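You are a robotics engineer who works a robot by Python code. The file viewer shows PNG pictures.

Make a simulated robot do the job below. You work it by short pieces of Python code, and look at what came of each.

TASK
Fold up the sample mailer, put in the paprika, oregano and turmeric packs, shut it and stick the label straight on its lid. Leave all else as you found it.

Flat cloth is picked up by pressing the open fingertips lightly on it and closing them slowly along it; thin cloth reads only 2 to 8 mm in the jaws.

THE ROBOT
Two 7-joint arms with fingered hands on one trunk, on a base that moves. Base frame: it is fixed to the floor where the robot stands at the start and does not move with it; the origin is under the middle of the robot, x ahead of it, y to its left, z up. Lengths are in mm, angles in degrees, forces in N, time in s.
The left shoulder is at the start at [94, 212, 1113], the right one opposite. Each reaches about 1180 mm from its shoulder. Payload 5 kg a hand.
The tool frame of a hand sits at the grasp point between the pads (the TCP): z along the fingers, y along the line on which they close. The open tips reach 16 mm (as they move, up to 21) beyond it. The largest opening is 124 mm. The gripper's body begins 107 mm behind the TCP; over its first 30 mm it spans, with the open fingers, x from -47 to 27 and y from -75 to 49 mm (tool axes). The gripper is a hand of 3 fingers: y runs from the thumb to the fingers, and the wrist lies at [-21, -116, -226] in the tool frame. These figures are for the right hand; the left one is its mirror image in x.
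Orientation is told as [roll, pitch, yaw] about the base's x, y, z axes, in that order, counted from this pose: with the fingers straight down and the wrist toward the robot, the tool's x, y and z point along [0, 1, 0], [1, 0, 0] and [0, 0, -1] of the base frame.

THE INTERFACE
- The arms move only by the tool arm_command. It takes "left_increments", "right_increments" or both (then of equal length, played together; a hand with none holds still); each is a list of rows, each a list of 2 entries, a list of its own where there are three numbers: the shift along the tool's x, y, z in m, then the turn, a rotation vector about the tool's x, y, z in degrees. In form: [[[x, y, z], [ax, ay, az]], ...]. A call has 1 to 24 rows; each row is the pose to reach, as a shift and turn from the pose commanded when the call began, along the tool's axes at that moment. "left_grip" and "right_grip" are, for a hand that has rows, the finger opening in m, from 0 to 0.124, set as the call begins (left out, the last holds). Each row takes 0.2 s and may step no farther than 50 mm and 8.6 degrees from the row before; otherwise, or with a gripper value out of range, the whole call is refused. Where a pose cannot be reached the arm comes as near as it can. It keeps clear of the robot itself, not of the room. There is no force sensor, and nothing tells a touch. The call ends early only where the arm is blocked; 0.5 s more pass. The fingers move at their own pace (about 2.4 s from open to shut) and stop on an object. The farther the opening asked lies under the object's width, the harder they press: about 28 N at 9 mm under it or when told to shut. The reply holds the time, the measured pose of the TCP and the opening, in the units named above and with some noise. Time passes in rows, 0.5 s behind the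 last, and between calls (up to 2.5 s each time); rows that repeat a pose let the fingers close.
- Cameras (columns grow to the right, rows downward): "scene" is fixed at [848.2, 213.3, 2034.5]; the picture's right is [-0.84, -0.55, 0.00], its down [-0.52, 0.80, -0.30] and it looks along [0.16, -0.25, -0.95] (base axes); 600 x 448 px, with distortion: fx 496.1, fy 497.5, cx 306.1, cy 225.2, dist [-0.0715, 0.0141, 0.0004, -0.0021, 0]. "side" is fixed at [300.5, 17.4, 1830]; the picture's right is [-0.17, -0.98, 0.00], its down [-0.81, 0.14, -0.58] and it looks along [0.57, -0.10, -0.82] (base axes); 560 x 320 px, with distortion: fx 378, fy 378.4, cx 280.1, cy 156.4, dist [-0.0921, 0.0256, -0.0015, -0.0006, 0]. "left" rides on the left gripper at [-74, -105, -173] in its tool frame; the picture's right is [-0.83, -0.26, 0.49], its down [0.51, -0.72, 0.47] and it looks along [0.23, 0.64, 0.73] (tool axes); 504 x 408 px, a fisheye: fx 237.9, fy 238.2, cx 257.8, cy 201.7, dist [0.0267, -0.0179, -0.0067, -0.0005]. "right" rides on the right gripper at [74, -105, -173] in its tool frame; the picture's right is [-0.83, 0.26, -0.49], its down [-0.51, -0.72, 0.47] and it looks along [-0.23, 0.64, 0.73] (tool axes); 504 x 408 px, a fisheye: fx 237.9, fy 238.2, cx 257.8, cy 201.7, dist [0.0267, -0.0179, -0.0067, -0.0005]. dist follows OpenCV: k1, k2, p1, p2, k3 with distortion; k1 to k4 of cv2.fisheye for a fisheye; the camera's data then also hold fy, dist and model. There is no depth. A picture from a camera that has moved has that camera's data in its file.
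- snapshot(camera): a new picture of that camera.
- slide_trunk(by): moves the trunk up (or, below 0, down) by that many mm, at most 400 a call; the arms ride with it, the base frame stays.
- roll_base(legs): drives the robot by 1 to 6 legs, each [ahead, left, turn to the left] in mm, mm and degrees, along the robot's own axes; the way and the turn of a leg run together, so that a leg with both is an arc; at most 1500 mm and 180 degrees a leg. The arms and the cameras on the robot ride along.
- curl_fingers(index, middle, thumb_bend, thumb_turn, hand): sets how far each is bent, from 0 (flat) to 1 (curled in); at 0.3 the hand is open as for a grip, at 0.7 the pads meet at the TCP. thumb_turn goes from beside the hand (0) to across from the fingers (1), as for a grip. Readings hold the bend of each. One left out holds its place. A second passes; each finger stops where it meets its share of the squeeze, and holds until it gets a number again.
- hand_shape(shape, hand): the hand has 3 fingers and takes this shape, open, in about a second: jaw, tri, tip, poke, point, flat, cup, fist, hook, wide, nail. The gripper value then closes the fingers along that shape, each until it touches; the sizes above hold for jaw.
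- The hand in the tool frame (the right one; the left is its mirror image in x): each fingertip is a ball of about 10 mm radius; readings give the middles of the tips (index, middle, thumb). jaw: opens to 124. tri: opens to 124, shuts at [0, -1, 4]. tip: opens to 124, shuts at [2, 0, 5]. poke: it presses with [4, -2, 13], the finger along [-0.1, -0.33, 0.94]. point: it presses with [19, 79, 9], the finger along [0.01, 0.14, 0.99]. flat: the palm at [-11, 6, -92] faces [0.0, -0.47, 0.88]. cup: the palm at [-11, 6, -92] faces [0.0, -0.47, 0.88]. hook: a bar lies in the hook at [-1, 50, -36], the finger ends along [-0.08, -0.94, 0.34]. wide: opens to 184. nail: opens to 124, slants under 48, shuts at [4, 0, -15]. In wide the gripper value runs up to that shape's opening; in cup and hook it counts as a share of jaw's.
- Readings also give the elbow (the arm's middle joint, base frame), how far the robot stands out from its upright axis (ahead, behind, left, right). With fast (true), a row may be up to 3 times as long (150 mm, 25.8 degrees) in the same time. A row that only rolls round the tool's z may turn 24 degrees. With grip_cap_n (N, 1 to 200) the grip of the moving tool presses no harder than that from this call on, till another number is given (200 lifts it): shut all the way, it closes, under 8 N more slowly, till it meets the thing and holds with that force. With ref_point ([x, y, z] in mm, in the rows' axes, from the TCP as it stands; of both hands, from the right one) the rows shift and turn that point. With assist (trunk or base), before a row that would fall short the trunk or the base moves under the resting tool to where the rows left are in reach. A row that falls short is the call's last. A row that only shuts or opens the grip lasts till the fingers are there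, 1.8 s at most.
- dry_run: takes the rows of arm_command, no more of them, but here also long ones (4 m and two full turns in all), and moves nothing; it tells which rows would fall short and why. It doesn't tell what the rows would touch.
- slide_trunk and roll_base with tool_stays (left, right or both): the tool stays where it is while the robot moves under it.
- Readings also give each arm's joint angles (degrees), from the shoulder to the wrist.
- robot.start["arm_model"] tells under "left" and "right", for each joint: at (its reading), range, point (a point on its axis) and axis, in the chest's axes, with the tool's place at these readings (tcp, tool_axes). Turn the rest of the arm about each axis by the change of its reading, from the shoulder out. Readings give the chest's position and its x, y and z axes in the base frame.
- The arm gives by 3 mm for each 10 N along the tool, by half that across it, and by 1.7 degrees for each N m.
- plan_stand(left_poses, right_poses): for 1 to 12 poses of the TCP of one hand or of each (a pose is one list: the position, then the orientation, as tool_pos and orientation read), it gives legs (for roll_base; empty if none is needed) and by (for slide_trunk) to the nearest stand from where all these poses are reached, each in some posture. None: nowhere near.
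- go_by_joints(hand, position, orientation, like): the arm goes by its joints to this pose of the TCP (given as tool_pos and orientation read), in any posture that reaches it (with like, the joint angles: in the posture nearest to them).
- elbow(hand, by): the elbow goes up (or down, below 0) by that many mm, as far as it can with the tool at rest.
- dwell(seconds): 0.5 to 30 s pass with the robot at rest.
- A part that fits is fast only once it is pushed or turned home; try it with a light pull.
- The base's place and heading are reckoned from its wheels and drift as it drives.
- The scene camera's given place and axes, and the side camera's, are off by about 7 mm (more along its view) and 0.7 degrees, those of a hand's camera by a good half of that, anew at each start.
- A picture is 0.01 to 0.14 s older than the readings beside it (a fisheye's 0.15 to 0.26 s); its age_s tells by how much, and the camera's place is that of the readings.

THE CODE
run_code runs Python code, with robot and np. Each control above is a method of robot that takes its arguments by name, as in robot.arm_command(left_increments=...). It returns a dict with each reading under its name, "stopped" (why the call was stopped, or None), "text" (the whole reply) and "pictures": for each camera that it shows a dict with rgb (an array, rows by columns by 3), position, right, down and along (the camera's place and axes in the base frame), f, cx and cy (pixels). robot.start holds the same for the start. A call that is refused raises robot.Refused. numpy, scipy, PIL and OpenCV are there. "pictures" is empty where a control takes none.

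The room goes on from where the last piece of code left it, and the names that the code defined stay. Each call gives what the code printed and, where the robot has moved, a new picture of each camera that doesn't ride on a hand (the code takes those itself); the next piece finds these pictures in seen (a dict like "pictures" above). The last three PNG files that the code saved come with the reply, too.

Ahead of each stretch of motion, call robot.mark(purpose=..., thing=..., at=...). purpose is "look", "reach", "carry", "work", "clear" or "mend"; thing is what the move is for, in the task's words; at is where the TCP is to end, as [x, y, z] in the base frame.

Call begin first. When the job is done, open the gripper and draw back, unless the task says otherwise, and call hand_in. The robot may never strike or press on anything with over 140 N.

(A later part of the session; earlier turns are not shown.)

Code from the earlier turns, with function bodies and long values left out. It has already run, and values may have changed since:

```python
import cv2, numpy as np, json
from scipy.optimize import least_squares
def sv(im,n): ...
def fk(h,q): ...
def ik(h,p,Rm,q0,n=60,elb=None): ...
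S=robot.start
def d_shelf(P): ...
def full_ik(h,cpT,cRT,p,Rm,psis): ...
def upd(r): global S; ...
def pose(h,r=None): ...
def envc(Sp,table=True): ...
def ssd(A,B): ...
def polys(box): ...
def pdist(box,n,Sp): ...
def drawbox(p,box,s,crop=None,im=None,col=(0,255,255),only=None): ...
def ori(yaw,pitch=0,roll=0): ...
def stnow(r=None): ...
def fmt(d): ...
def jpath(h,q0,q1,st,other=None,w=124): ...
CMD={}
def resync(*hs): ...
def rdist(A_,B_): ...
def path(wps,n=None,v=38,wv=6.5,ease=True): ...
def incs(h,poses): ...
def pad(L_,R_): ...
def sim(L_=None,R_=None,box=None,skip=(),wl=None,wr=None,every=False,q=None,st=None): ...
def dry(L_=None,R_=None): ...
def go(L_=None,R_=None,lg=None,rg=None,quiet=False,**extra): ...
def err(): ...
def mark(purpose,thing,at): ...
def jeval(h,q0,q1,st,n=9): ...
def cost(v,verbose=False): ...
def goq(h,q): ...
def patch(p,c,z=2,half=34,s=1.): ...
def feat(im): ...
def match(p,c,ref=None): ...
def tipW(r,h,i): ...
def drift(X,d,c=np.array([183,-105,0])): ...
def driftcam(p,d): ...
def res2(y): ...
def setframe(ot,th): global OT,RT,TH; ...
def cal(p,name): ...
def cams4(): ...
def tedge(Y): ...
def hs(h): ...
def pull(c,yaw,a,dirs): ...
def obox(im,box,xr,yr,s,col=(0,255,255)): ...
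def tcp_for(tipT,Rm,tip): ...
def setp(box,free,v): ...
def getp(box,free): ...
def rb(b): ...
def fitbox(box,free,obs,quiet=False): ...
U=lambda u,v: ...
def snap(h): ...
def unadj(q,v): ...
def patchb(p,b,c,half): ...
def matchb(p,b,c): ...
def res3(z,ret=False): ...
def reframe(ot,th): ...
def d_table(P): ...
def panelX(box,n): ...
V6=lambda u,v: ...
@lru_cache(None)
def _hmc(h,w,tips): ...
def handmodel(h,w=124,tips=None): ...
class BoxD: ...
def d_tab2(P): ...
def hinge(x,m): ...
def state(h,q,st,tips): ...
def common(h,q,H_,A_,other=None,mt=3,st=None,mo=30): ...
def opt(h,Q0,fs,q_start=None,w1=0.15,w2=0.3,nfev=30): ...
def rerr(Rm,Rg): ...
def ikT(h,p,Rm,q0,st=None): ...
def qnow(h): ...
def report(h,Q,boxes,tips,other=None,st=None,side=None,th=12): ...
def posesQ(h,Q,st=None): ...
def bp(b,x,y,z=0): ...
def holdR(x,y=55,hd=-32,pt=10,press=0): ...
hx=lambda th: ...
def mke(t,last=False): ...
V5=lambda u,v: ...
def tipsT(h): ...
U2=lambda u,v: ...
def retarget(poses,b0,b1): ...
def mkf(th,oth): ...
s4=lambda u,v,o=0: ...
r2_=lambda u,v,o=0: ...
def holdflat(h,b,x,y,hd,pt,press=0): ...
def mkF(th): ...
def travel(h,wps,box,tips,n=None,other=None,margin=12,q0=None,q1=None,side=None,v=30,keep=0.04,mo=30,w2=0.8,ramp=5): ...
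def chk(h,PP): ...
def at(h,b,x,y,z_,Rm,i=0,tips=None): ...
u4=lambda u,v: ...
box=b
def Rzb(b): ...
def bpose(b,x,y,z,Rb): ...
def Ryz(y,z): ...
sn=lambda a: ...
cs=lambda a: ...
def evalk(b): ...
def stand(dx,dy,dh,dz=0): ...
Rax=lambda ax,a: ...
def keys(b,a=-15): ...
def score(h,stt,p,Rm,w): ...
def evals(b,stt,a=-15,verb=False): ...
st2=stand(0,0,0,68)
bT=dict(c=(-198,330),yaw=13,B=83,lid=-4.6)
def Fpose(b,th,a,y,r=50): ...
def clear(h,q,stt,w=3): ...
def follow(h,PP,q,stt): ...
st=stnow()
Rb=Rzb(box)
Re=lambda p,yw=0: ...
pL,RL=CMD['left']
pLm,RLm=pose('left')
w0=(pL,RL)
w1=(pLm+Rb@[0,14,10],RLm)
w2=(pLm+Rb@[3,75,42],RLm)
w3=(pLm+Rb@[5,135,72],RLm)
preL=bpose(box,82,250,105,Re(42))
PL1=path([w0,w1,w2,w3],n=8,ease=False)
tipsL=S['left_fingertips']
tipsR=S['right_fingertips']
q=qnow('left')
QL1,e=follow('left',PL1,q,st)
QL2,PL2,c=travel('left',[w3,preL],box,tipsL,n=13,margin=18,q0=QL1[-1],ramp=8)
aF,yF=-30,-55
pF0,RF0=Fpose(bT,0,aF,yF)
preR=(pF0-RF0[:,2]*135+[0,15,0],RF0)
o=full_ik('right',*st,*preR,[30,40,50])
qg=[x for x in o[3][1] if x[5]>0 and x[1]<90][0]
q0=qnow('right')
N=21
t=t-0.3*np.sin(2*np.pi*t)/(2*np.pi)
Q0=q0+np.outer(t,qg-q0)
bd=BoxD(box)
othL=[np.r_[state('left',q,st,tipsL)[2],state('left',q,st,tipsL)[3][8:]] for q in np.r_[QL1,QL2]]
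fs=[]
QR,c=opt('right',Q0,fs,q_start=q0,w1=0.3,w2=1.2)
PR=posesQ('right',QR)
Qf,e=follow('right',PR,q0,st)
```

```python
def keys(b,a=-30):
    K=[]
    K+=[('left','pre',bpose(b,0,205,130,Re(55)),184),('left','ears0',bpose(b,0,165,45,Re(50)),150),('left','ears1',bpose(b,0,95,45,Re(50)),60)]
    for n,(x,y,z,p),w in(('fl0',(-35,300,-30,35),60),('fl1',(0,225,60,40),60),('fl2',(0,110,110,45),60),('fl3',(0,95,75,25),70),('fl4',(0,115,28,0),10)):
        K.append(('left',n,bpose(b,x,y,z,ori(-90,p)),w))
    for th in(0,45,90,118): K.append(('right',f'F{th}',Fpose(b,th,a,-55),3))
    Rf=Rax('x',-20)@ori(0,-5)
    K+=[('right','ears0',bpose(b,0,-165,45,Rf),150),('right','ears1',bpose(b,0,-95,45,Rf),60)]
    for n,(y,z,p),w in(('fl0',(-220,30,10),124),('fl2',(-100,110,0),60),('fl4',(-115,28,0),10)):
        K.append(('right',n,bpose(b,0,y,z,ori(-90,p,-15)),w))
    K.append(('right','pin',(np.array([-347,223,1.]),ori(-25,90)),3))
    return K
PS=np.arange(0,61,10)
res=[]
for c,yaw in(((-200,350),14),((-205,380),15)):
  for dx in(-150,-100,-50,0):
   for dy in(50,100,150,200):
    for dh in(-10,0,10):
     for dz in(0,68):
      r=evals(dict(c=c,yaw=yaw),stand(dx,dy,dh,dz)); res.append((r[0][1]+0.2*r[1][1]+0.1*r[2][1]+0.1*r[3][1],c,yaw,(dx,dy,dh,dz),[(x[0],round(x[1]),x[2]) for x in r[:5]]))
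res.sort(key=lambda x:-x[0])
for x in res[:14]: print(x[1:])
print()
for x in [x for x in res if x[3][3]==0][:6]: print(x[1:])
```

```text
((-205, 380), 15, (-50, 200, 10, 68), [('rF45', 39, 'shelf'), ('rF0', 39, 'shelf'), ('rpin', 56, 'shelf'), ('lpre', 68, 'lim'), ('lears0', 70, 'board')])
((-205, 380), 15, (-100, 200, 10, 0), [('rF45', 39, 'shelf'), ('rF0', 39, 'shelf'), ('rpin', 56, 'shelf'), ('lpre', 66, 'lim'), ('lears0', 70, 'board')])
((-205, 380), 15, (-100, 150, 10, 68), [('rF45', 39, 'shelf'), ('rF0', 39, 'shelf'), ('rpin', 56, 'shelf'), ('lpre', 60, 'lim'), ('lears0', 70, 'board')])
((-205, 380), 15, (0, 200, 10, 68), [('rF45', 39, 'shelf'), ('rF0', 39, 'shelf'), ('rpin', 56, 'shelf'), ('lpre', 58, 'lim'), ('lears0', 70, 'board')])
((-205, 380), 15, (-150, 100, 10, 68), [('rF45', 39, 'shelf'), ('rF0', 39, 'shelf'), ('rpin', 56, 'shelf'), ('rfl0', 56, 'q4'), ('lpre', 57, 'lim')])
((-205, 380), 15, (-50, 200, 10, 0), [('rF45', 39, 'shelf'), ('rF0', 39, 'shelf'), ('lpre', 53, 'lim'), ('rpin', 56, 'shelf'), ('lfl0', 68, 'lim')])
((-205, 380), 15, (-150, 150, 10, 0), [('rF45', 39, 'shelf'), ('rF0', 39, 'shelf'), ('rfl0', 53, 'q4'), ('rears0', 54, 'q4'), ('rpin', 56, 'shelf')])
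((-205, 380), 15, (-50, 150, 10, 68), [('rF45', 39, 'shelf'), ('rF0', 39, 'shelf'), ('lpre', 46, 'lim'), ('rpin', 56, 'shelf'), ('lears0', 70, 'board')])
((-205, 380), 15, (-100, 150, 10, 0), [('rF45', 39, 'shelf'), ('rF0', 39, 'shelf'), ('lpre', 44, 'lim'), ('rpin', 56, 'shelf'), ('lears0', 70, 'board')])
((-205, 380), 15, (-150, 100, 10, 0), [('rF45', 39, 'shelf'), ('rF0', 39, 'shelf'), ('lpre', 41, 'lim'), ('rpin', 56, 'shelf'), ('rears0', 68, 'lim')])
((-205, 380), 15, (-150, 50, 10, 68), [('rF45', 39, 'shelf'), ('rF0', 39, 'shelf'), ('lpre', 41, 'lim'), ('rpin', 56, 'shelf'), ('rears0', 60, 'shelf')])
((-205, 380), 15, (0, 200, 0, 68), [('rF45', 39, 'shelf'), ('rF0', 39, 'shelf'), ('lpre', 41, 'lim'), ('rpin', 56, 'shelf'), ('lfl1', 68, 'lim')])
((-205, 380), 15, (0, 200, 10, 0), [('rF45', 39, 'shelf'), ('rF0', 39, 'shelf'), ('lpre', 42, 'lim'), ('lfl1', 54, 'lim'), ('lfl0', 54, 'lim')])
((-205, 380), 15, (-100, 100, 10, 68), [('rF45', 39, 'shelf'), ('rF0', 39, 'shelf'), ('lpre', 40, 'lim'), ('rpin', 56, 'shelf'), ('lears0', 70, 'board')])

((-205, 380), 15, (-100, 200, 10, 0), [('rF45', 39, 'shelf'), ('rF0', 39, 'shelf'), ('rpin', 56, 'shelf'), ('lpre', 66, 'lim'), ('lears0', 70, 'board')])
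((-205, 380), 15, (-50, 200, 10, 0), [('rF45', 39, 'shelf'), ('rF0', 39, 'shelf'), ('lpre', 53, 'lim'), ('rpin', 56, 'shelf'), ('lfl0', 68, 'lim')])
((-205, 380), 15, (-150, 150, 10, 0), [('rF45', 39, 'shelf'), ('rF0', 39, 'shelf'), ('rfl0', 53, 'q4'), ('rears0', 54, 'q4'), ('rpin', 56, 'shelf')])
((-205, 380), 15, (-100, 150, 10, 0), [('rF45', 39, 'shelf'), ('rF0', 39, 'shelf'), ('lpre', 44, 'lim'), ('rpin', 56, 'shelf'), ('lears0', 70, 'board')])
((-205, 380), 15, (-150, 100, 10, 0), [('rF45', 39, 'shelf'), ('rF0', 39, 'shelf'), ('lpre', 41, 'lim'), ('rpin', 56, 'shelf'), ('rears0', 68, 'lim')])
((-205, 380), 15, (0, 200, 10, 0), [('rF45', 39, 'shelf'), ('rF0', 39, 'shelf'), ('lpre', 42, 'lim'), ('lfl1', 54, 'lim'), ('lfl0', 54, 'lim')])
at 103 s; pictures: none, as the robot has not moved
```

```python
def nullv(h,q):
    pc,Rc_,P,Ax=fk(h,q); J=np.r_[np.cross(Ax,pc-P).T,300*Ax.T]; return np.linalg.svd(J)[2][-1]
def opt2(h,Q0,fs,q_start,w1=0.15,w2=0.6,wn=3,it=4,nfev=10):
    """as opt, but the path must be one that a least-change controller follows"""
    Q=np.array(Q0,float); N=len(Q); I=np.eye(N+1)
    D1=np.diff(I,axis=0); D2=np.diff(I,2,axis=0); Dm=np.kron(np.r_[w1*D1,w2*D2],np.eye(7))
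    for k in range(it):
        Qa=np.r_[[q_start],Q]; Nn=np.zeros((N,7*(N+1)))
        for i in range(N):
            n=nullv(h,(Qa[i]+Qa[i+1])/2); Nn[i,7*i:7*i+7]=-wn*n; Nn[i,7*i+7:7*i+14]=wn*n
        M=np.r_[Dm,Nn]; M0=M[:,:7]@q_start; M1=M[:,7:]
        def f(v):
            Q=v.reshape(N,7); return np.concatenate([fs[i](Q[i]) for i in range(N)]+[M1@v+M0])
        def J(v):
            Q=v.reshape(N,7); B=[]
            for i in range(N):
                r0_=fs[i](Q[i]); Ji=np.zeros((len(r0_),7*N))
                for k in range(7):
                    q=Q[i].copy(); q[k]+=1e-3; Ji[:,7*i+k]=(fs[i](q)-r0_)/1e-3
                B.append(Ji)
            return np.vstack(B+[M1])
        so=least_squares(f,Q.ravel(),jac=J,max_nfev=nfev); Q=so.x.reshape(N,7)
    return Q,so.cost
def JAW(h,w):
    f=min(w,124)/124; e=max(w-124,0)/60; t=np.array([[8+f,10+61*f+30*e,5-24*e],[-16,10+62*f+30*e,5-24*e],[0,-11-61*f-31*e,3-22*e]]); return t*([1,1,1] if h=='right' else [-1,1,1])
pinR=bpose(box,-47,243,1.0,ori(-52,90)); preR=(pinR[0]-pinR[1][:,2]*85,pinR[1]); print(pinR[0].round(),preR[0].round())
o=full_ik('right',*st,*preR,[20]); qg=[x for x in o[3][0] if x[5]>0 and x[1]<90][0]; print(qg.round())
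q0=qnow('right'); N=23; n1=8
t=np.arange(1,N+1)/N; Q0=q0+np.outer(t,qg-q0)
oL=[np.r_[state('left',q,st,tipsL)[2],state('left',q,st,tipsL)[3][8:]] for q in QL1]
tpR=[tipsR]*n1+[JAW('right',124)]*3+[JAW('right',100)]*3+[JAW('right',70)]*(N-n1-6)
fs=[]
for i in range(N):
    def f(q,i=i):
        p,Rm,H_,A_=state('right',q,st,tpR[i]); m=min(30,2+7*(i+1))
        r=[hinge(bd.d(np.r_[H_,A_[8:]]).min(0),m),common('right',q,H_,A_,oL[min(i,7)],mt=min(25,m),mo=50),hinge(-285-H_[:,0]-H_[:,3],0)*.5]
        if i==N-1: r+=[3*(p-preR[0]),12*rerr(Rm,preR[1])]
        return np.concatenate(r)
    fs.append(f)
QR,c=opt2('right',Q0,fs,q0,w1=0.6,w2=1.5); PR=posesQ('right',QR); PR[-1]=preR
print(c,chk('right',PR))
Qf,e=follow('right',PR,q0,st); print(e)
for i in range(N): report('right',Qf[i:i+1],box,tpR[i],other=oL[min(i,7)],th=35)
print([p.round().astype(int).tolist() for p,_ in PR])
```

```text
[-348.  221.    1.] [-424.  258.    1.]
[ 13.  16. -25.  95.   5.  46.   7.]
274.6634041793277 (57, np.float64(8.5))
0.0563873804819095
0 idx [-70 121 -88] wr [-41 428 -78] [ 38  12 -57  83 -68 -80  35] oth:121 | 
0 idx [ -65  128 -129] wr [-54 434 -86] [ 37  13 -56  84 -63 -76  33] oth:156 | 
0 idx [ -57  139 -167] wr [-67 439 -94] [ 36  14 -56  84 -57 -71  32] oth:176 | 
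0 idx [ -48  154 -200] wr [ -80  445 -101] [ 35  15 -56  85 -52 -67  31] oth:193 | 
0 idx [ -38  171 -227] wr [ -92  451 -108] [ 34  16 -56  85 -47 -62  30] oth:212 | 
0 idx [ -25  190 -248] wr [-104  457 -114] [ 34  18 -57  86 -43 -58  30] oth:230 | 
0 idx [ -12  209 -262] wr [-115  463 -119] [ 33  19 -57  86 -38 -53  30] oth:243 | 
0 idx [   3  229 -269] wr [-125  469 -123] [ 33  20 -58  87 -35 -48  30] oth:251 | 
0 idx [ -29  256 -302] wr [-133  474 -126] [ 32  21 -58  87 -32 -43  32] oth:260 | 
0 idx [ -10  273 -299] wr [-140  480 -128] [ 32  22 -59  88 -30 -38  33] oth:268 | 
0 idx [  10  289 -291] wr [-147  485 -129] [ 32  23 -59  89 -29 -32  35] oth:273 | 
0 idx [  20  311 -281] wr [-152  490 -129] [ 31  23 -58  90 -29 -27  38] oth:265 | 
0 idx [  38  324 -263] wr [-157  494 -129] [ 29  23 -57  90 -29 -20  40] oth:253 | 
0 idx [  54  337 -241] wr [-161  498 -127] [ 28  23 -55  91 -30 -14  43] oth:239 | 
0 idx [  57  354 -222] wr [-165  501 -126] [ 25  22 -51  92 -32  -7  44] oth:222 | 
0 idx [  66  361 -191] wr [-169  503 -123] [ 23  21 -47  93 -33   0  45] oth:204 | 
0 idx [  71  365 -156] wr [-173  503 -120] [ 20  19 -43  93 -33   7  45] oth:184 | 
0 idx [  71  365 -116] wr [-177  501 -115] [ 17  16 -38  94 -33  15  43] oth:154 | 
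0 idx [ 62 360 -73] wr [-182  498 -110] [ 15  13 -33  95 -32  22  41] oth:120 | 
0 idx [ 43 351 -32] wr [-190  493 -106] [ 13  10 -27  95 -30  29  38] oth:95 | 
0 idx [ 12 339   4] wr [-204  487 -104] [ 11   8 -22  96 -27  36  35] oth:86 | IL:30#19
0 idx [-33 324  31] wr [-226  479 -106] [ 10   5 -16  96 -25  42  31] oth:87 | IL:30#19
0 idx [-89 311  45] wr [-255  475 -115] [  9   2 -10  95 -21  48  27] oth:125 | 
[[-426, 140, -126], [-428, 145, -160], [-429, 154, -192], [-429, 166, -221], [-428, 180, -247], [-426, 197, -269], [-422, 214, -286], [-417, 233, -298], [-408, 253, -305], [-398, 274, -307], [-387, 294, -303], [-375, 314, -295], [-364, 332, -282], [-353, 349, -265], [-343, 363, -243], [-335, 373, -216], [-329, 379, -185], [-325, 378, -149], [-326, 370, -110], [-335, 354, -72], [-353, 329, -39], [-382, 295, -12], [-424, 258, 1]]
at 103 s; pictures: none, as the robot has not moved
```

```python
st3=stand(-50,200,9); bT=dict(c=(-197,370),yaw=14,B=83,lid=-4.6)
def ride(p,Rm,s0,s1):
    M=s1[1]@s0[1].T; return s1[0]+M@(p-s0[0]),M@Rm
def Epose(b,th,hd,r=46,y=160): return bpose(b,-76-r*cs(th),y,1.0+r*sn(th),Rax('y',th)@ori(hd,90))
for hf in(-90,-80,-70):
  pin=bpose(box,-35,255,1.0,ori(hf,90)); pre=(pin[0]-pin[1][:,2]*70,pin[1])
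  P=path([CMD['right'],pre,pin],v=25); Q,e=follow('right',P,qnow('right'),st); print('flap',hf,e,Q[-1].round(),clear('right',Q[-1],st))
  P=path([ride(*pin,st,st3),bpose(bT,-35,255,1.0,ori(hf,90))],v=25); Q,e=follow('right',P,Q[-1],st3); print(' placed',e,Q[-1].round()); qq=Q[-1]
  for hd in(-70,-55,-40):
    P=path([bpose(bT,-35,255,1.0,ori(hf,90)),Epose(bT,0,hd)],v=25)+[Epose(bT,t,hd) for t in range(5,126,5)]
    Q,e=follow('right',P,qq,st3); print('   ',hd,round(e),Q[-26].round(),Q[-14].round(),Q[-1].round(),min(clear('right',q,st3)[0] for q in Q),min(clear('right',q,st3)[1] for q in Q))
```

```text
flap -90 0.15948223437434686 [  43.   18.  -73.   84. -103.  -85.  112.] (85, 30)
 placed 0.014032239419271323 [  38.   -1.  -71.   72. -109. -101.   95.]
    -70 0 [  41.   22.  -73.   89. -103.  -86.  111.] [ 46.  30. -71. 115. -58. -60.  33.] [ 66.  15. -78. 107.  -7. -94. -30.] 187 16
    -55 0 [  45.   28.  -78.   91. -104.  -79.  123.] [ 56.  37. -77. 120. -40. -57.  40.] [ 80.  15. -85. 104.  17. -97. -13.] 125 17
    -40 0 [  50.   34.  -83.   92. -108.  -74.  138.] [ 70.  43. -87. 121. -26. -50.  51.] [ 97.  14. -99.  99.  44. -88.   5.] 68 17
flap -80 0.1606545379574868 [  44.   22.  -75.   87. -104.  -79.  120.] (86, 36)
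 placed 0.01442382248827321 [  38.    4.  -72.   78. -109.  -93.  100.]
    -70 0 [  40.   21.  -71.   89. -104.  -85.  112.] [ 44.  30. -69. 115. -59. -58.  32.] [ 65.  15. -76. 107.  -8. -94. -32.] 195 21
    -55 0 [  43.   28.  -76.   91. -105.  -78.  124.] [ 55.  37. -76. 120. -40. -56.  38.] [ 79.  14. -84. 104.  16. -97. -14.] 130 18
    -40 0 [  48.   34.  -81.   92. -109.  -73.  138.] [ 69.  42. -86. 121. -25. -50.  50.] [ 96.  14. -97.  99.  43. -88.   4.] 71 22
flap -70 0.15548333856336943 [  46.   26.  -76.   88. -107.  -73.  129.] (67, 42)
 placed 0.015390584780786655 [  37.    9.  -73.   83. -110.  -86.  106.]
    -70 0 [  38.   21.  -69.   89. -106.  -84.  112.] [ 42.  29. -67. 115. -59. -56.  31.] [ 63.  14. -74. 107.  -9. -93. -34.] 205 22
    -55 0 [  42.   28.  -74.   91. -107.  -77.  124.] [ 53.  36. -73. 120. -40. -55.  37.] [ 78.  14. -83. 104.  14. -97. -15.] 136 18
    -40 0 [  47.   33.  -79.   91. -110.  -72.  139.] [ 67.  42. -84. 121. -25. -49.  48.] [ 95.  14. -96.  99.  42. -89.   3.] 74 22
at 103 s; pictures: none, as the robot has not moved
```

```python
def plan(h,goal,N,tips,boxes,other=None,q0=None,p0=None,stt=None,margin=25,ramp=7,m_end=None,mo=45,via=(),extra=None,w1=0.6,w2=1.5,side=None,mt=None,names=None,m0=2,it=3):
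    """least-change-consistent path to a goal pose with clearance; tips: (3,3) or list per row"""
    stt=stt or st; q0=qnow(h) if q0 is None else q0; p0=p0 or posesQ(h,[q0],stt)[0]
    P=path([p0]+list(via)+[goal],n=N,ease=False); Q0,e=follow(h,P,q0,stt); fs=[]
    for i in range(N):
        b=boxes[min(i,len(boxes)-1)] if isinstance(boxes,list) else boxes; o=other[min(i,len(other)-1)] if isinstance(other,list) else other
        tp=tips[min(i,len(tips)-1)] if np.ndim(tips)==3 else tips
        def f(q,i=i,bd=BoxD(b,names),o=o,tp=tp):
            p,Rm,H_,A_=state(h,q,stt,tp); m=min(margin,m0+ramp*(i+1),(margin if m_end is None else m_end)+ramp*(N-1-i))
            r=[hinge(bd.d(np.r_[H_,A_[8:]],side).min(0),m)*(i<N-1),common(h,q,H_,A_,o,mt=min(m,mt or m),mo=mo)*(1 if i<N-1 else .2)]
            if extra: r.append(extra(i,q,p,Rm,H_,A_))
            if i==N-1: r+=[4*(p-goal[0]),16*rerr(Rm,goal[1])]
            return np.concatenate(r)
        fs.append(f)
    Q,c=opt2(h,Q0,fs,q0,w1=w1,w2=w2,it=it); PP=posesQ(h,Q,stt); PP[-1]=goal
    Q,e=follow(h,PP,q0,stt); ps=[p0]+PP
    print('cost',round(c),'ikerr',round(e,1),'step',round(max(np.linalg.norm(a[0]-b[0]) for a,b in zip(ps,ps[1:]))),round(max(rdist(a[1],b[1]) for a,b in zip(ps,ps[1:])),1))
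    return Q,PP
def sph(h,q,tips,stt=None):
    s_=state(h,q,stt or st,tips); return np.r_[s_[2],s_[3][4:]]
def rept(h,Q,boxes,tips,other=None,stt=None,th=30,side=None):
    stt=stt or st
    for i,q in enumerate(Q):
        b=boxes[min(i,len(boxes)-1)] if isinstance(boxes,list) else boxes; o=other[min(i,len(other)-1)] if isinstance(other,list) else other
        tp=tips[min(i,len(tips)-1)] if np.ndim(tips)==3 else tips
        p,Rm,H_,A_=state(h,q,stt,tp); Sp=np.r_[H_,A_[2:]]; c={k:v for k,v in envc(Sp).items() if v<45}
        bd=BoxD(b); D=bd.d(Sp,side); s=' '.join(f'{n}:{D[j].min():.0f}#{D[j].argmin()}' for j,n in enumerate(bd.n) if D[j].min()<th)
        if o is not None and ssd(Sp,o)<80: c['oth']=ssd(Sp,o)
        Rb,tb=panelX(dict(c=b['c'],yaw=b.get('yaw',0),z=0),'base')
        print(i,((p-tb)@Rb).round().astype(int).tolist(),q.round().astype(int).tolist(),fmt(c),'|',s)
pinR=bpose(box,-35,255,1.0,ori(-80,90)); preR=(pinR[0]-pinR[1][:,2]*70,pinR[1])
N=17; n1=8
tpR=[tipsR]*n1+[JAW('right',124)]*2+[JAW('right',110)]*3+[JAW('right',85)]*(N-n1-5)
def ex_(i,q,p,Rm,H_,A_):
    if i!=n1-1: return np.zeros(1)
    r=[]
    for a in(0.5,1):
        H2=state('right',q,st,np.array(tipsR)*(1-a)+a*JAW('right',124))[2]; r+=[hinge(bd.d(H2).min(0),30),hinge(d_shelf(H2[:,:3])-H2[:,3],45)]
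    return np.concatenate(r)
via=[(CMD['right'][0]+[-20,190,-30],CMD['right'][1])]
QR,PR=plan('right',preR,N,tpR,box,oL,via=via,extra=ex_,margin=28)
rept('right',QR,box,tpR,oL)
```

```text
cost 89 ikerr 0.0 step 24 5.9
0 [-151, 215, -103] [38, 12, -59, 83, -76, -84, 42]  | base:15#19 F:15#19 eFL:10#19 SL:12#19 TL:19#16 IL:22#15
1 [-148, 228, -114] [37, 12, -60, 83, -78, -83, 46]  | eFL:17#19 SL:17#19 TL:25#16 IL:25#16
2 [-144, 241, -125] [36, 13, -61, 83, -79, -83, 51]  | eFL:23#19 SL:23#19 TL:28#18 IL:30#17
3 [-141, 254, -135] [35, 14, -63, 83, -81, -83, 55]  | eFL:28#19 SL:28#19 TL:29#19
4 [-136, 268, -143] [34, 15, -64, 83, -83, -82, 60]  | 
5 [-131, 281, -150] [33, 16, -66, 84, -85, -82, 64]  | 
6 [-126, 293, -153] [33, 17, -67, 84, -87, -82, 69]  | 
7 [-119, 303, -152] [32, 18, -69, 84, -89, -81, 73]  | IL:28#19
8 [-110, 311, -146] [32, 19, -70, 85, -91, -81, 78]  | 
9 [-100, 317, -135] [33, 20, -71, 86, -93, -81, 83]  | 
10 [-89, 321, -121] [33, 20, -72, 87, -95, -81, 87]  | 
11 [-79, 325, -105] [34, 21, -73, 88, -97, -81, 92]  | 
12 [-70, 328, -87] [35, 22, -74, 89, -99, -81, 97]  | IL:28#19
13 [-61, 330, -67] [36, 22, -75, 90, -101, -82, 102]  | IL:29#19
14 [-55, 329, -46] [37, 23, -76, 92, -103, -82, 106]  | IL:28#19
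15 [-50, 327, -23] [39, 24, -77, 92, -105, -82, 111]  | 
16 [-47, 324, 1] [40, 25, -77, 93, -106, -82, 116] oth:79 |
at 103 s; pictures: none, as the robot has not moved
```

```python
mark('mend','sample mailer blank',PL1[-1][0])
go(PL1,PR[:8])
print('pred',QL1[-1].round(),QR[7].round())
C=cams4()
sv(drawbox(C['scene'],box,4,(200,90,420,310)),'a.png'); sv(drawbox(C['left'],box,2),'b.png'); sv(drawbox(C['right'],box,2),'c.png')
```

```text
t 105.6 stopped: None base [183.6, -105.3, -8.7]
left T [-236.8  376.6   38. ] [ 11.3  -6.6 -76.1] w 0.0 flat q [ 110   60 -120  130   19  -59   76] elb [-55. 833. 429.]
right T [-438.1  244.5 -153.2] [-64.3 -49.6 -22.4] w 0.0 flat q [ 32  18 -69  84 -89 -82  73] elb [-926.  451.   -2.]
  left meas-cmd [1.1 0.6 0.6] [-0.1  0.1  0.1] tips [[-16, 118, -30], [15, 132, -24], [-51, 68, -59]]
  right meas-cmd [ 0.2  0.8 -0.7] [-0.1  0.1 -0.1] tips [[17, 119, -30], [-15, 131, -24], [51, 69, -57]]
pred [ 110.   60. -120.  130.   19.  -59.   76.] [ 32.  18. -69.  84. -89. -81.  73.]
at 106 s; pictures: scene, side, a.png, b.png, c.png
```

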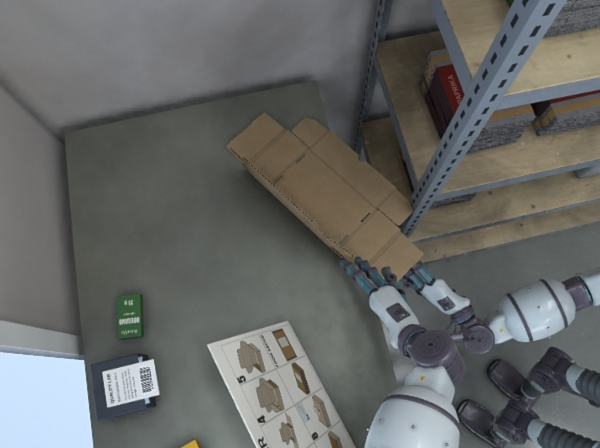

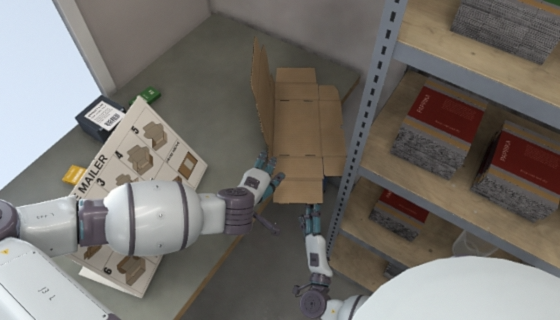

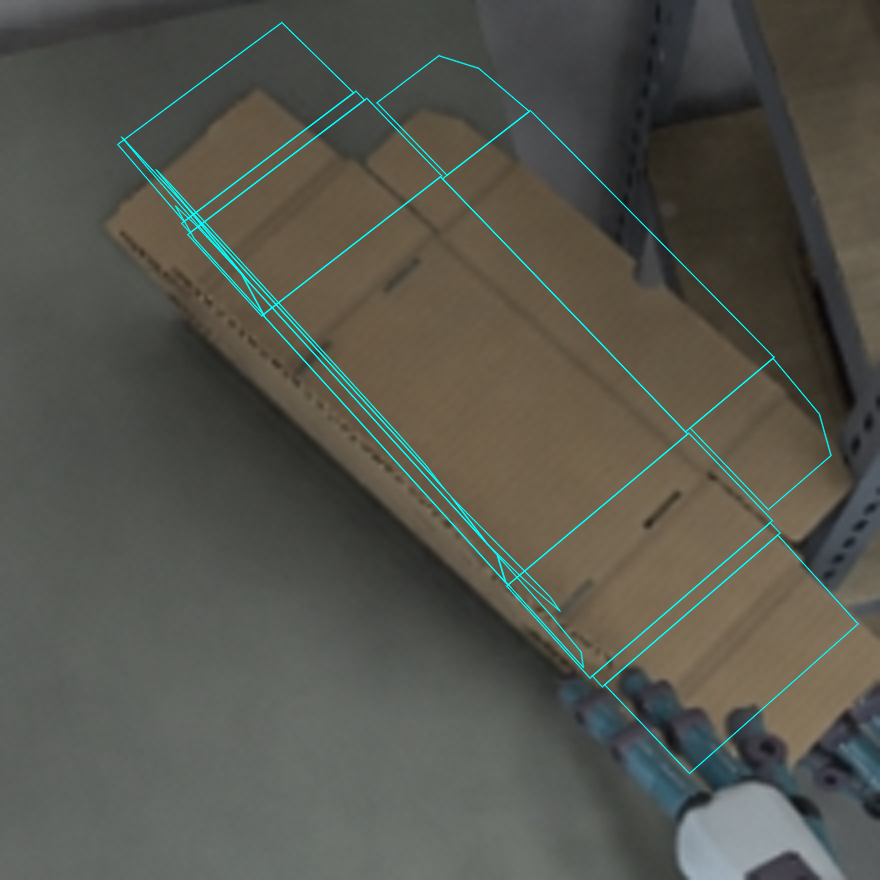

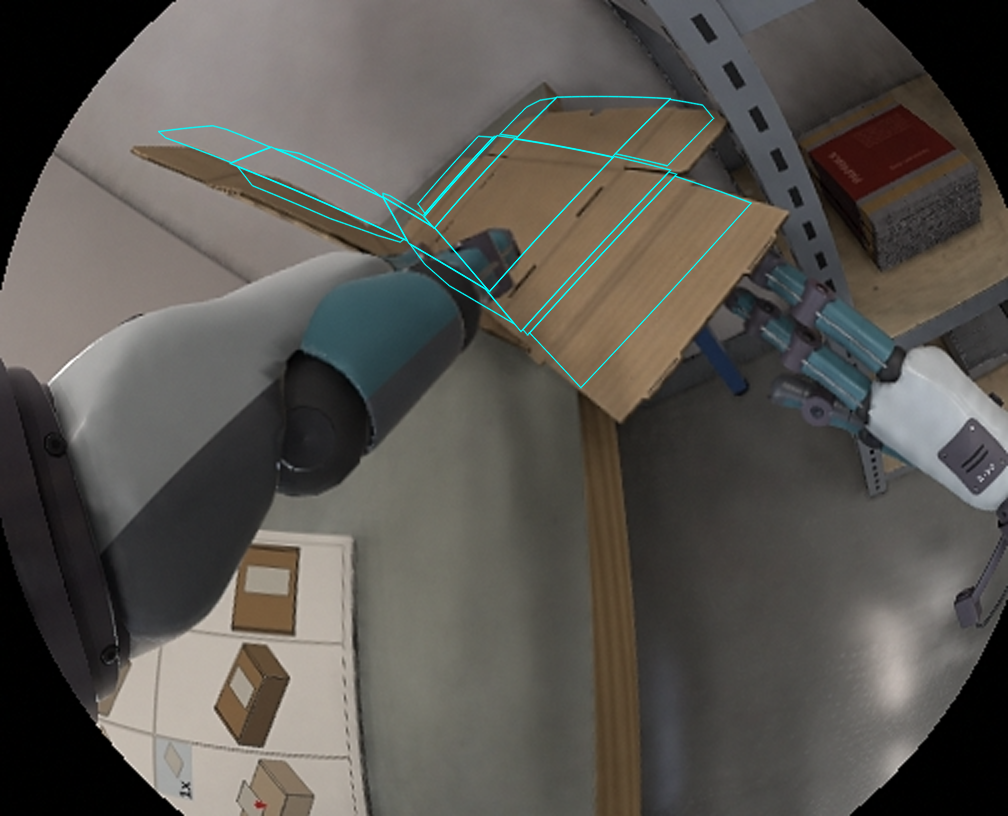

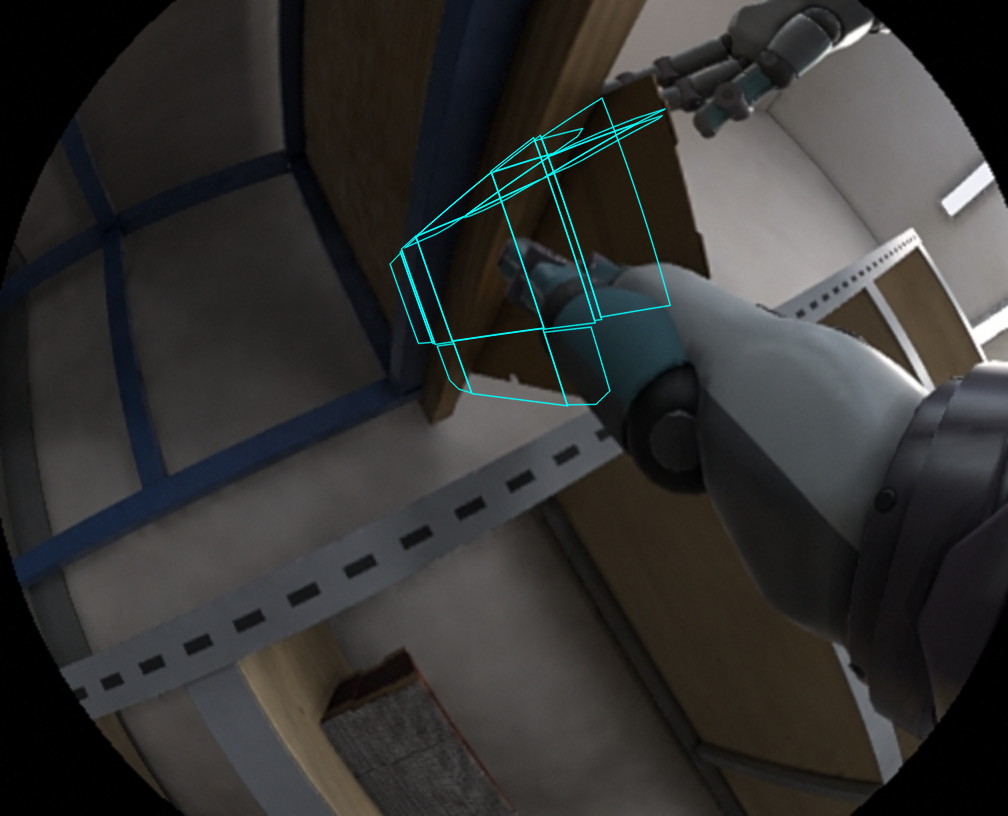

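```python
sc=C['scene']; Lc=C['left']; Rc=C['right']
obs=[(sc,'base',(40.5,115.3),u4(576,596)),(sc,'base',(-40.5,115.3),u4(663,509)),(sc,'base',(-40.5,-115.3),u4(402,276)),(sc,'IR',(-71,-280),u4(259,88)),(sc,'IR',(71,-280),u4(103,224)),(Lc,'IL',(71,280),U2(622,423)),(Lc,'IL',(-71,280),U2(788,211)),(Lc,'base',(40.5,115.3),U2(523,281)),(Lc,'base',(-40.5,115.3),U2(590,202)),(Lc,'tuck',(374,88),U2(133,151))]
b=fitbox(dict(box,c=(-190,60),yaw=30),['x','y','yaw','lid'],obs)
sv(drawbox(sc,b,4,(200,90,440,320)),'a.png'); sv(drawbox(Lc,b,2),'b.png'); sv(drawbox(C['side'],b,5,(220,20,400,230)),'c.png')
Rm,t=panelX(b,'base'); print(((np.array(tipsT('left'))-t)@Rm).round(),((np.array(tipsT('right'))-t)@Rm).round())
print(polys(b)['eFL'].round())
```

```text
{'c': (-195.9, 62.9), 'yaw': 30.9, 'B': 83.2, 'lid': -4.8, 'dL': 3.0} res [[-0.8, 0.2], [-0.4, -0.3], [-0.5, -0.9], [-0.2, -0.1], [0.1, 0.1], [-0.4, 0.1], [1.0, 0.1], [0.1, -0.2], [0.3, -0.5], [-3.1, -0.4]]
[[ 72. 187.  77.]
 [ 98. 165.  78.]
 [ 49. 248.  92.]] [[ -40.  237.  -65.]
 [ -63.  236.  -40.]
 [ -19.  276. -116.]]
[[-325.  123.    2.]
 [-362.  185.    2.]
 [-409.  157.    2.]
 [-408.  128.    2.]
 [-388.   86.    2.]]
at 106 s; pictures: a.png, b.png, c.png
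```

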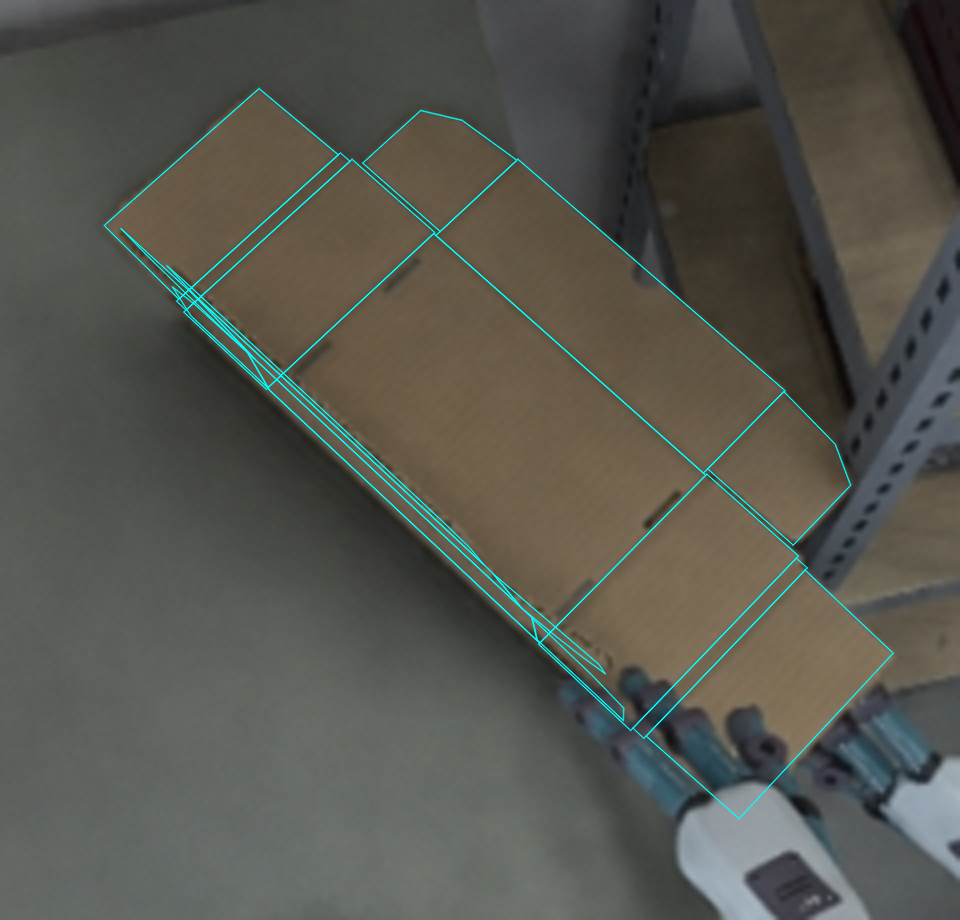

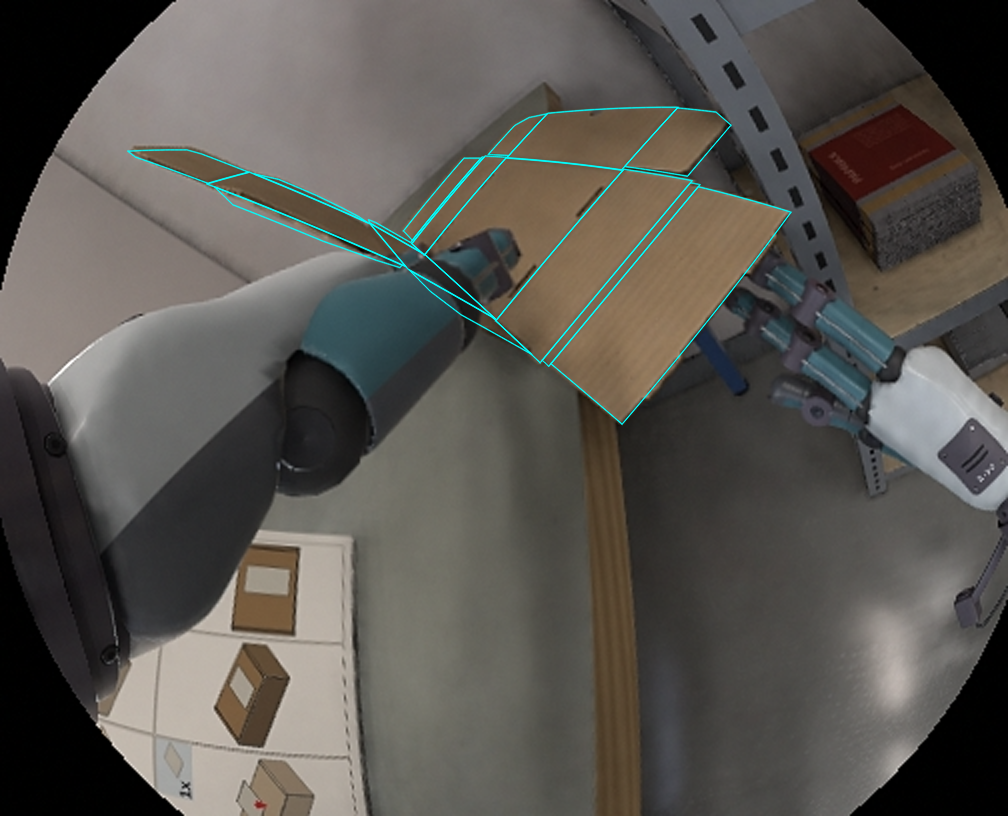

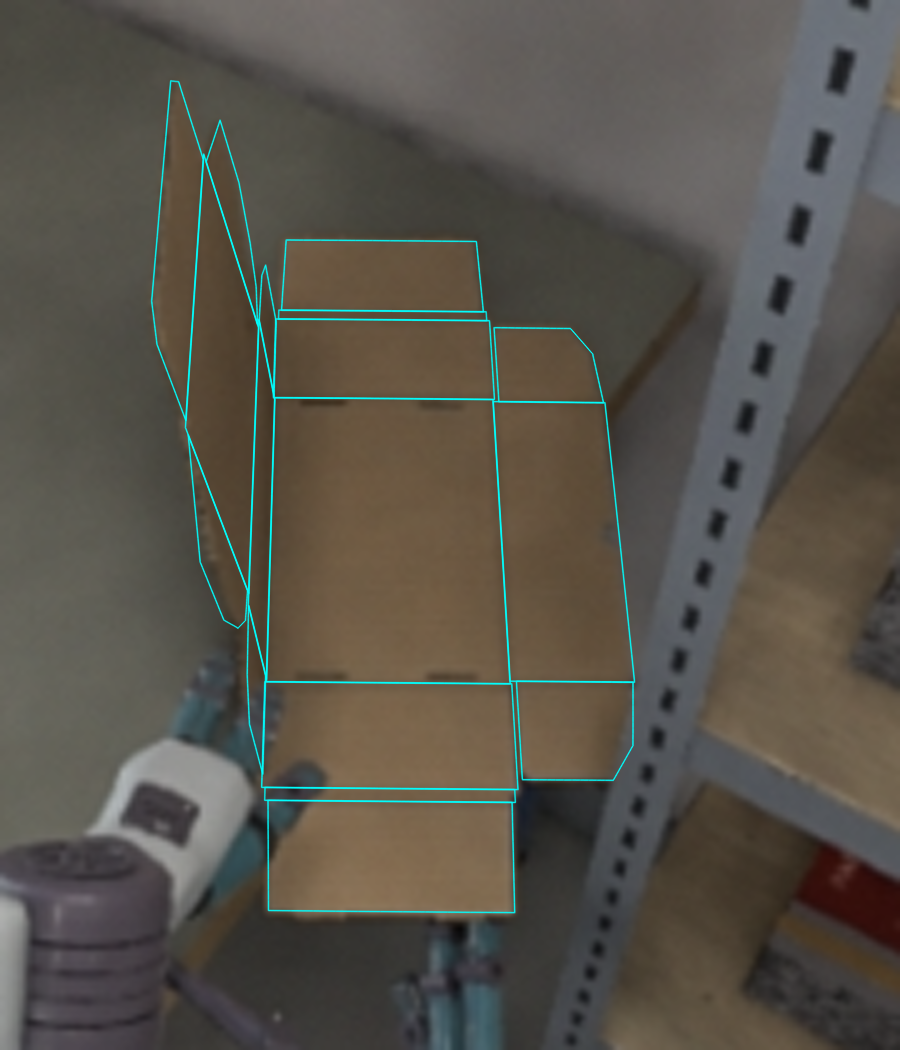

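```python
box=b; bd=BoxD(box); st=stnow()
for a in(0,0.3,0.6,1):
    H2=state('right',qnow('right'),st,np.array(tipsR)*(1-a)+a*JAW('right',124))[2]; print(a,bd.d(H2).min().round(),fmt(envc(H2)))
Rb=Rzb(box)
gL=(CMD['left'][0]+Rb@[15,45,45],CMD['left'][1]); PL=path([CMD['left'],gL],n=6); QL,e=follow('left',PL,qnow('left'),st); print(e); rept('left',QL,box,tipsL)
oL=[sph('left',q,tipsL) for q in QL]
pinR=bpose(box,-30,253,1.0,ori(-82,90)); preR=(pinR[0]-pinR[1][:,2]*55,pinR[1])
N=11; tpR=[JAW('right',w) for w in np.linspace(120,60,N)]
QR,PR=plan('right',preR,N,tpR,box,oL,margin=22,m_end=12,m0=22)
rept('right',QR,box,tpR,oL)
```

```text
0 29.0 shelf:80 board:324 wall:508 table:93
0.3 45.0 shelf:70 board:329 wall:503 table:107
0.6 50.0 shelf:60 board:336 wall:499 table:116
1 61.0 shelf:49 board:349 wall:493 table:128
0.23253066431371477
0 [127, 296, 43] [110, 61, -120, 131, 19, -59, 75]  | eBL:8#19 dL:18#19
1 [129, 304, 51] [111, 62, -120, 132, 20, -60, 75]  | eBL:18#19 dL:19#19
2 [132, 313, 60] [112, 63, -120, 134, 20, -60, 74]  | eBL:30#19 dL:22#19
3 [135, 322, 69] [113, 65, -120, 136, 21, -61, 73]  | dL:26#19
4 [137, 329, 76] [114, 66, -120, 137, 21, -61, 73]  | dL:29#19
5 [140, 335, 82] [114, 67, -120, 138, 22, -61, 72]  | 
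cost 44 ikerr 0.0 step 21 5.0
0 [-103, 286, -142] [33, 18, -70, 86, -91, -82, 77]  | 
1 [-91, 292, -130] [33, 19, -71, 87, -93, -81, 81]  | 
2 [-80, 298, -119] [33, 20, -72, 88, -95, -81, 85]  | 
3 [-69, 304, -107] [33, 20, -73, 89, -96, -81, 89]  | 
4 [-59, 311, -95] [34, 21, -75, 90, -98, -81, 93]  | IL:30#18
5 [-50, 317, -82] [34, 22, -76, 91, -100, -81, 97]  | IL:25#19
6 [-43, 322, -68] [35, 22, -77, 92, -102, -81, 101]  | IL:23#19
7 [-38, 324, -54] [36, 23, -78, 93, -103, -81, 105]  | IL:22#19
8 [-35, 321, -37] [37, 24, -78, 94, -105, -81, 109]  | IL:22#19
9 [-36, 315, -18] [39, 25, -79, 94, -106, -81, 113]  | IL:25#19
10 [-38, 307, 1] [40, 26, -79, 95, -107, -81, 117]  |
at 106 s; pictures: none, as the robot has not moved
```

```python
mark('reach','sample mailer blank',pinR[0])
upd(robot.hand_shape(shape='jaw',hand='right'))
PRa=PR+path([preR,pinR],n=3,ease=False)
go(PL,PRa,rg=55)
C=cams4()
sv(drawbox(C['scene'],box,4,(200,90,460,340)),'a.png'); sv(drawbox(C['left'],box,2),'b.png'); sv(drawbox(C['right'],box,2),'c.png')
```

```text
t 110.1 stopped: None base [183.6, -105.3, -8.7]
left T [-246.5  423.4   82.4] [ 11.3  -6.6 -76.1] w 0.0 flat q [ 114   67 -120  138   22  -61   72] elb [-59. 889. 445.]
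right T [-350.9  265.2    0.6] [-158.7  -89.8  107.3] w 54.4 jaw q [  44   24  -77   90 -105  -80  120] elb [-918.  363.   40.]
  left meas-cmd [1.6 1.1 0. ] [-0.1  0.1  0.1] tips [[-16, 118, -30], [16, 131, -24], [-51, 68, -59]]
  right meas-cmd [ 0.5  0.6 -0.4] [-0.2 -0.1 -0.3] tips [[9, 37, 5], [-16, 36, 5], [0, -38, 4]]
at 110 s; pictures: scene, side, a.png, b.png, c.png
```

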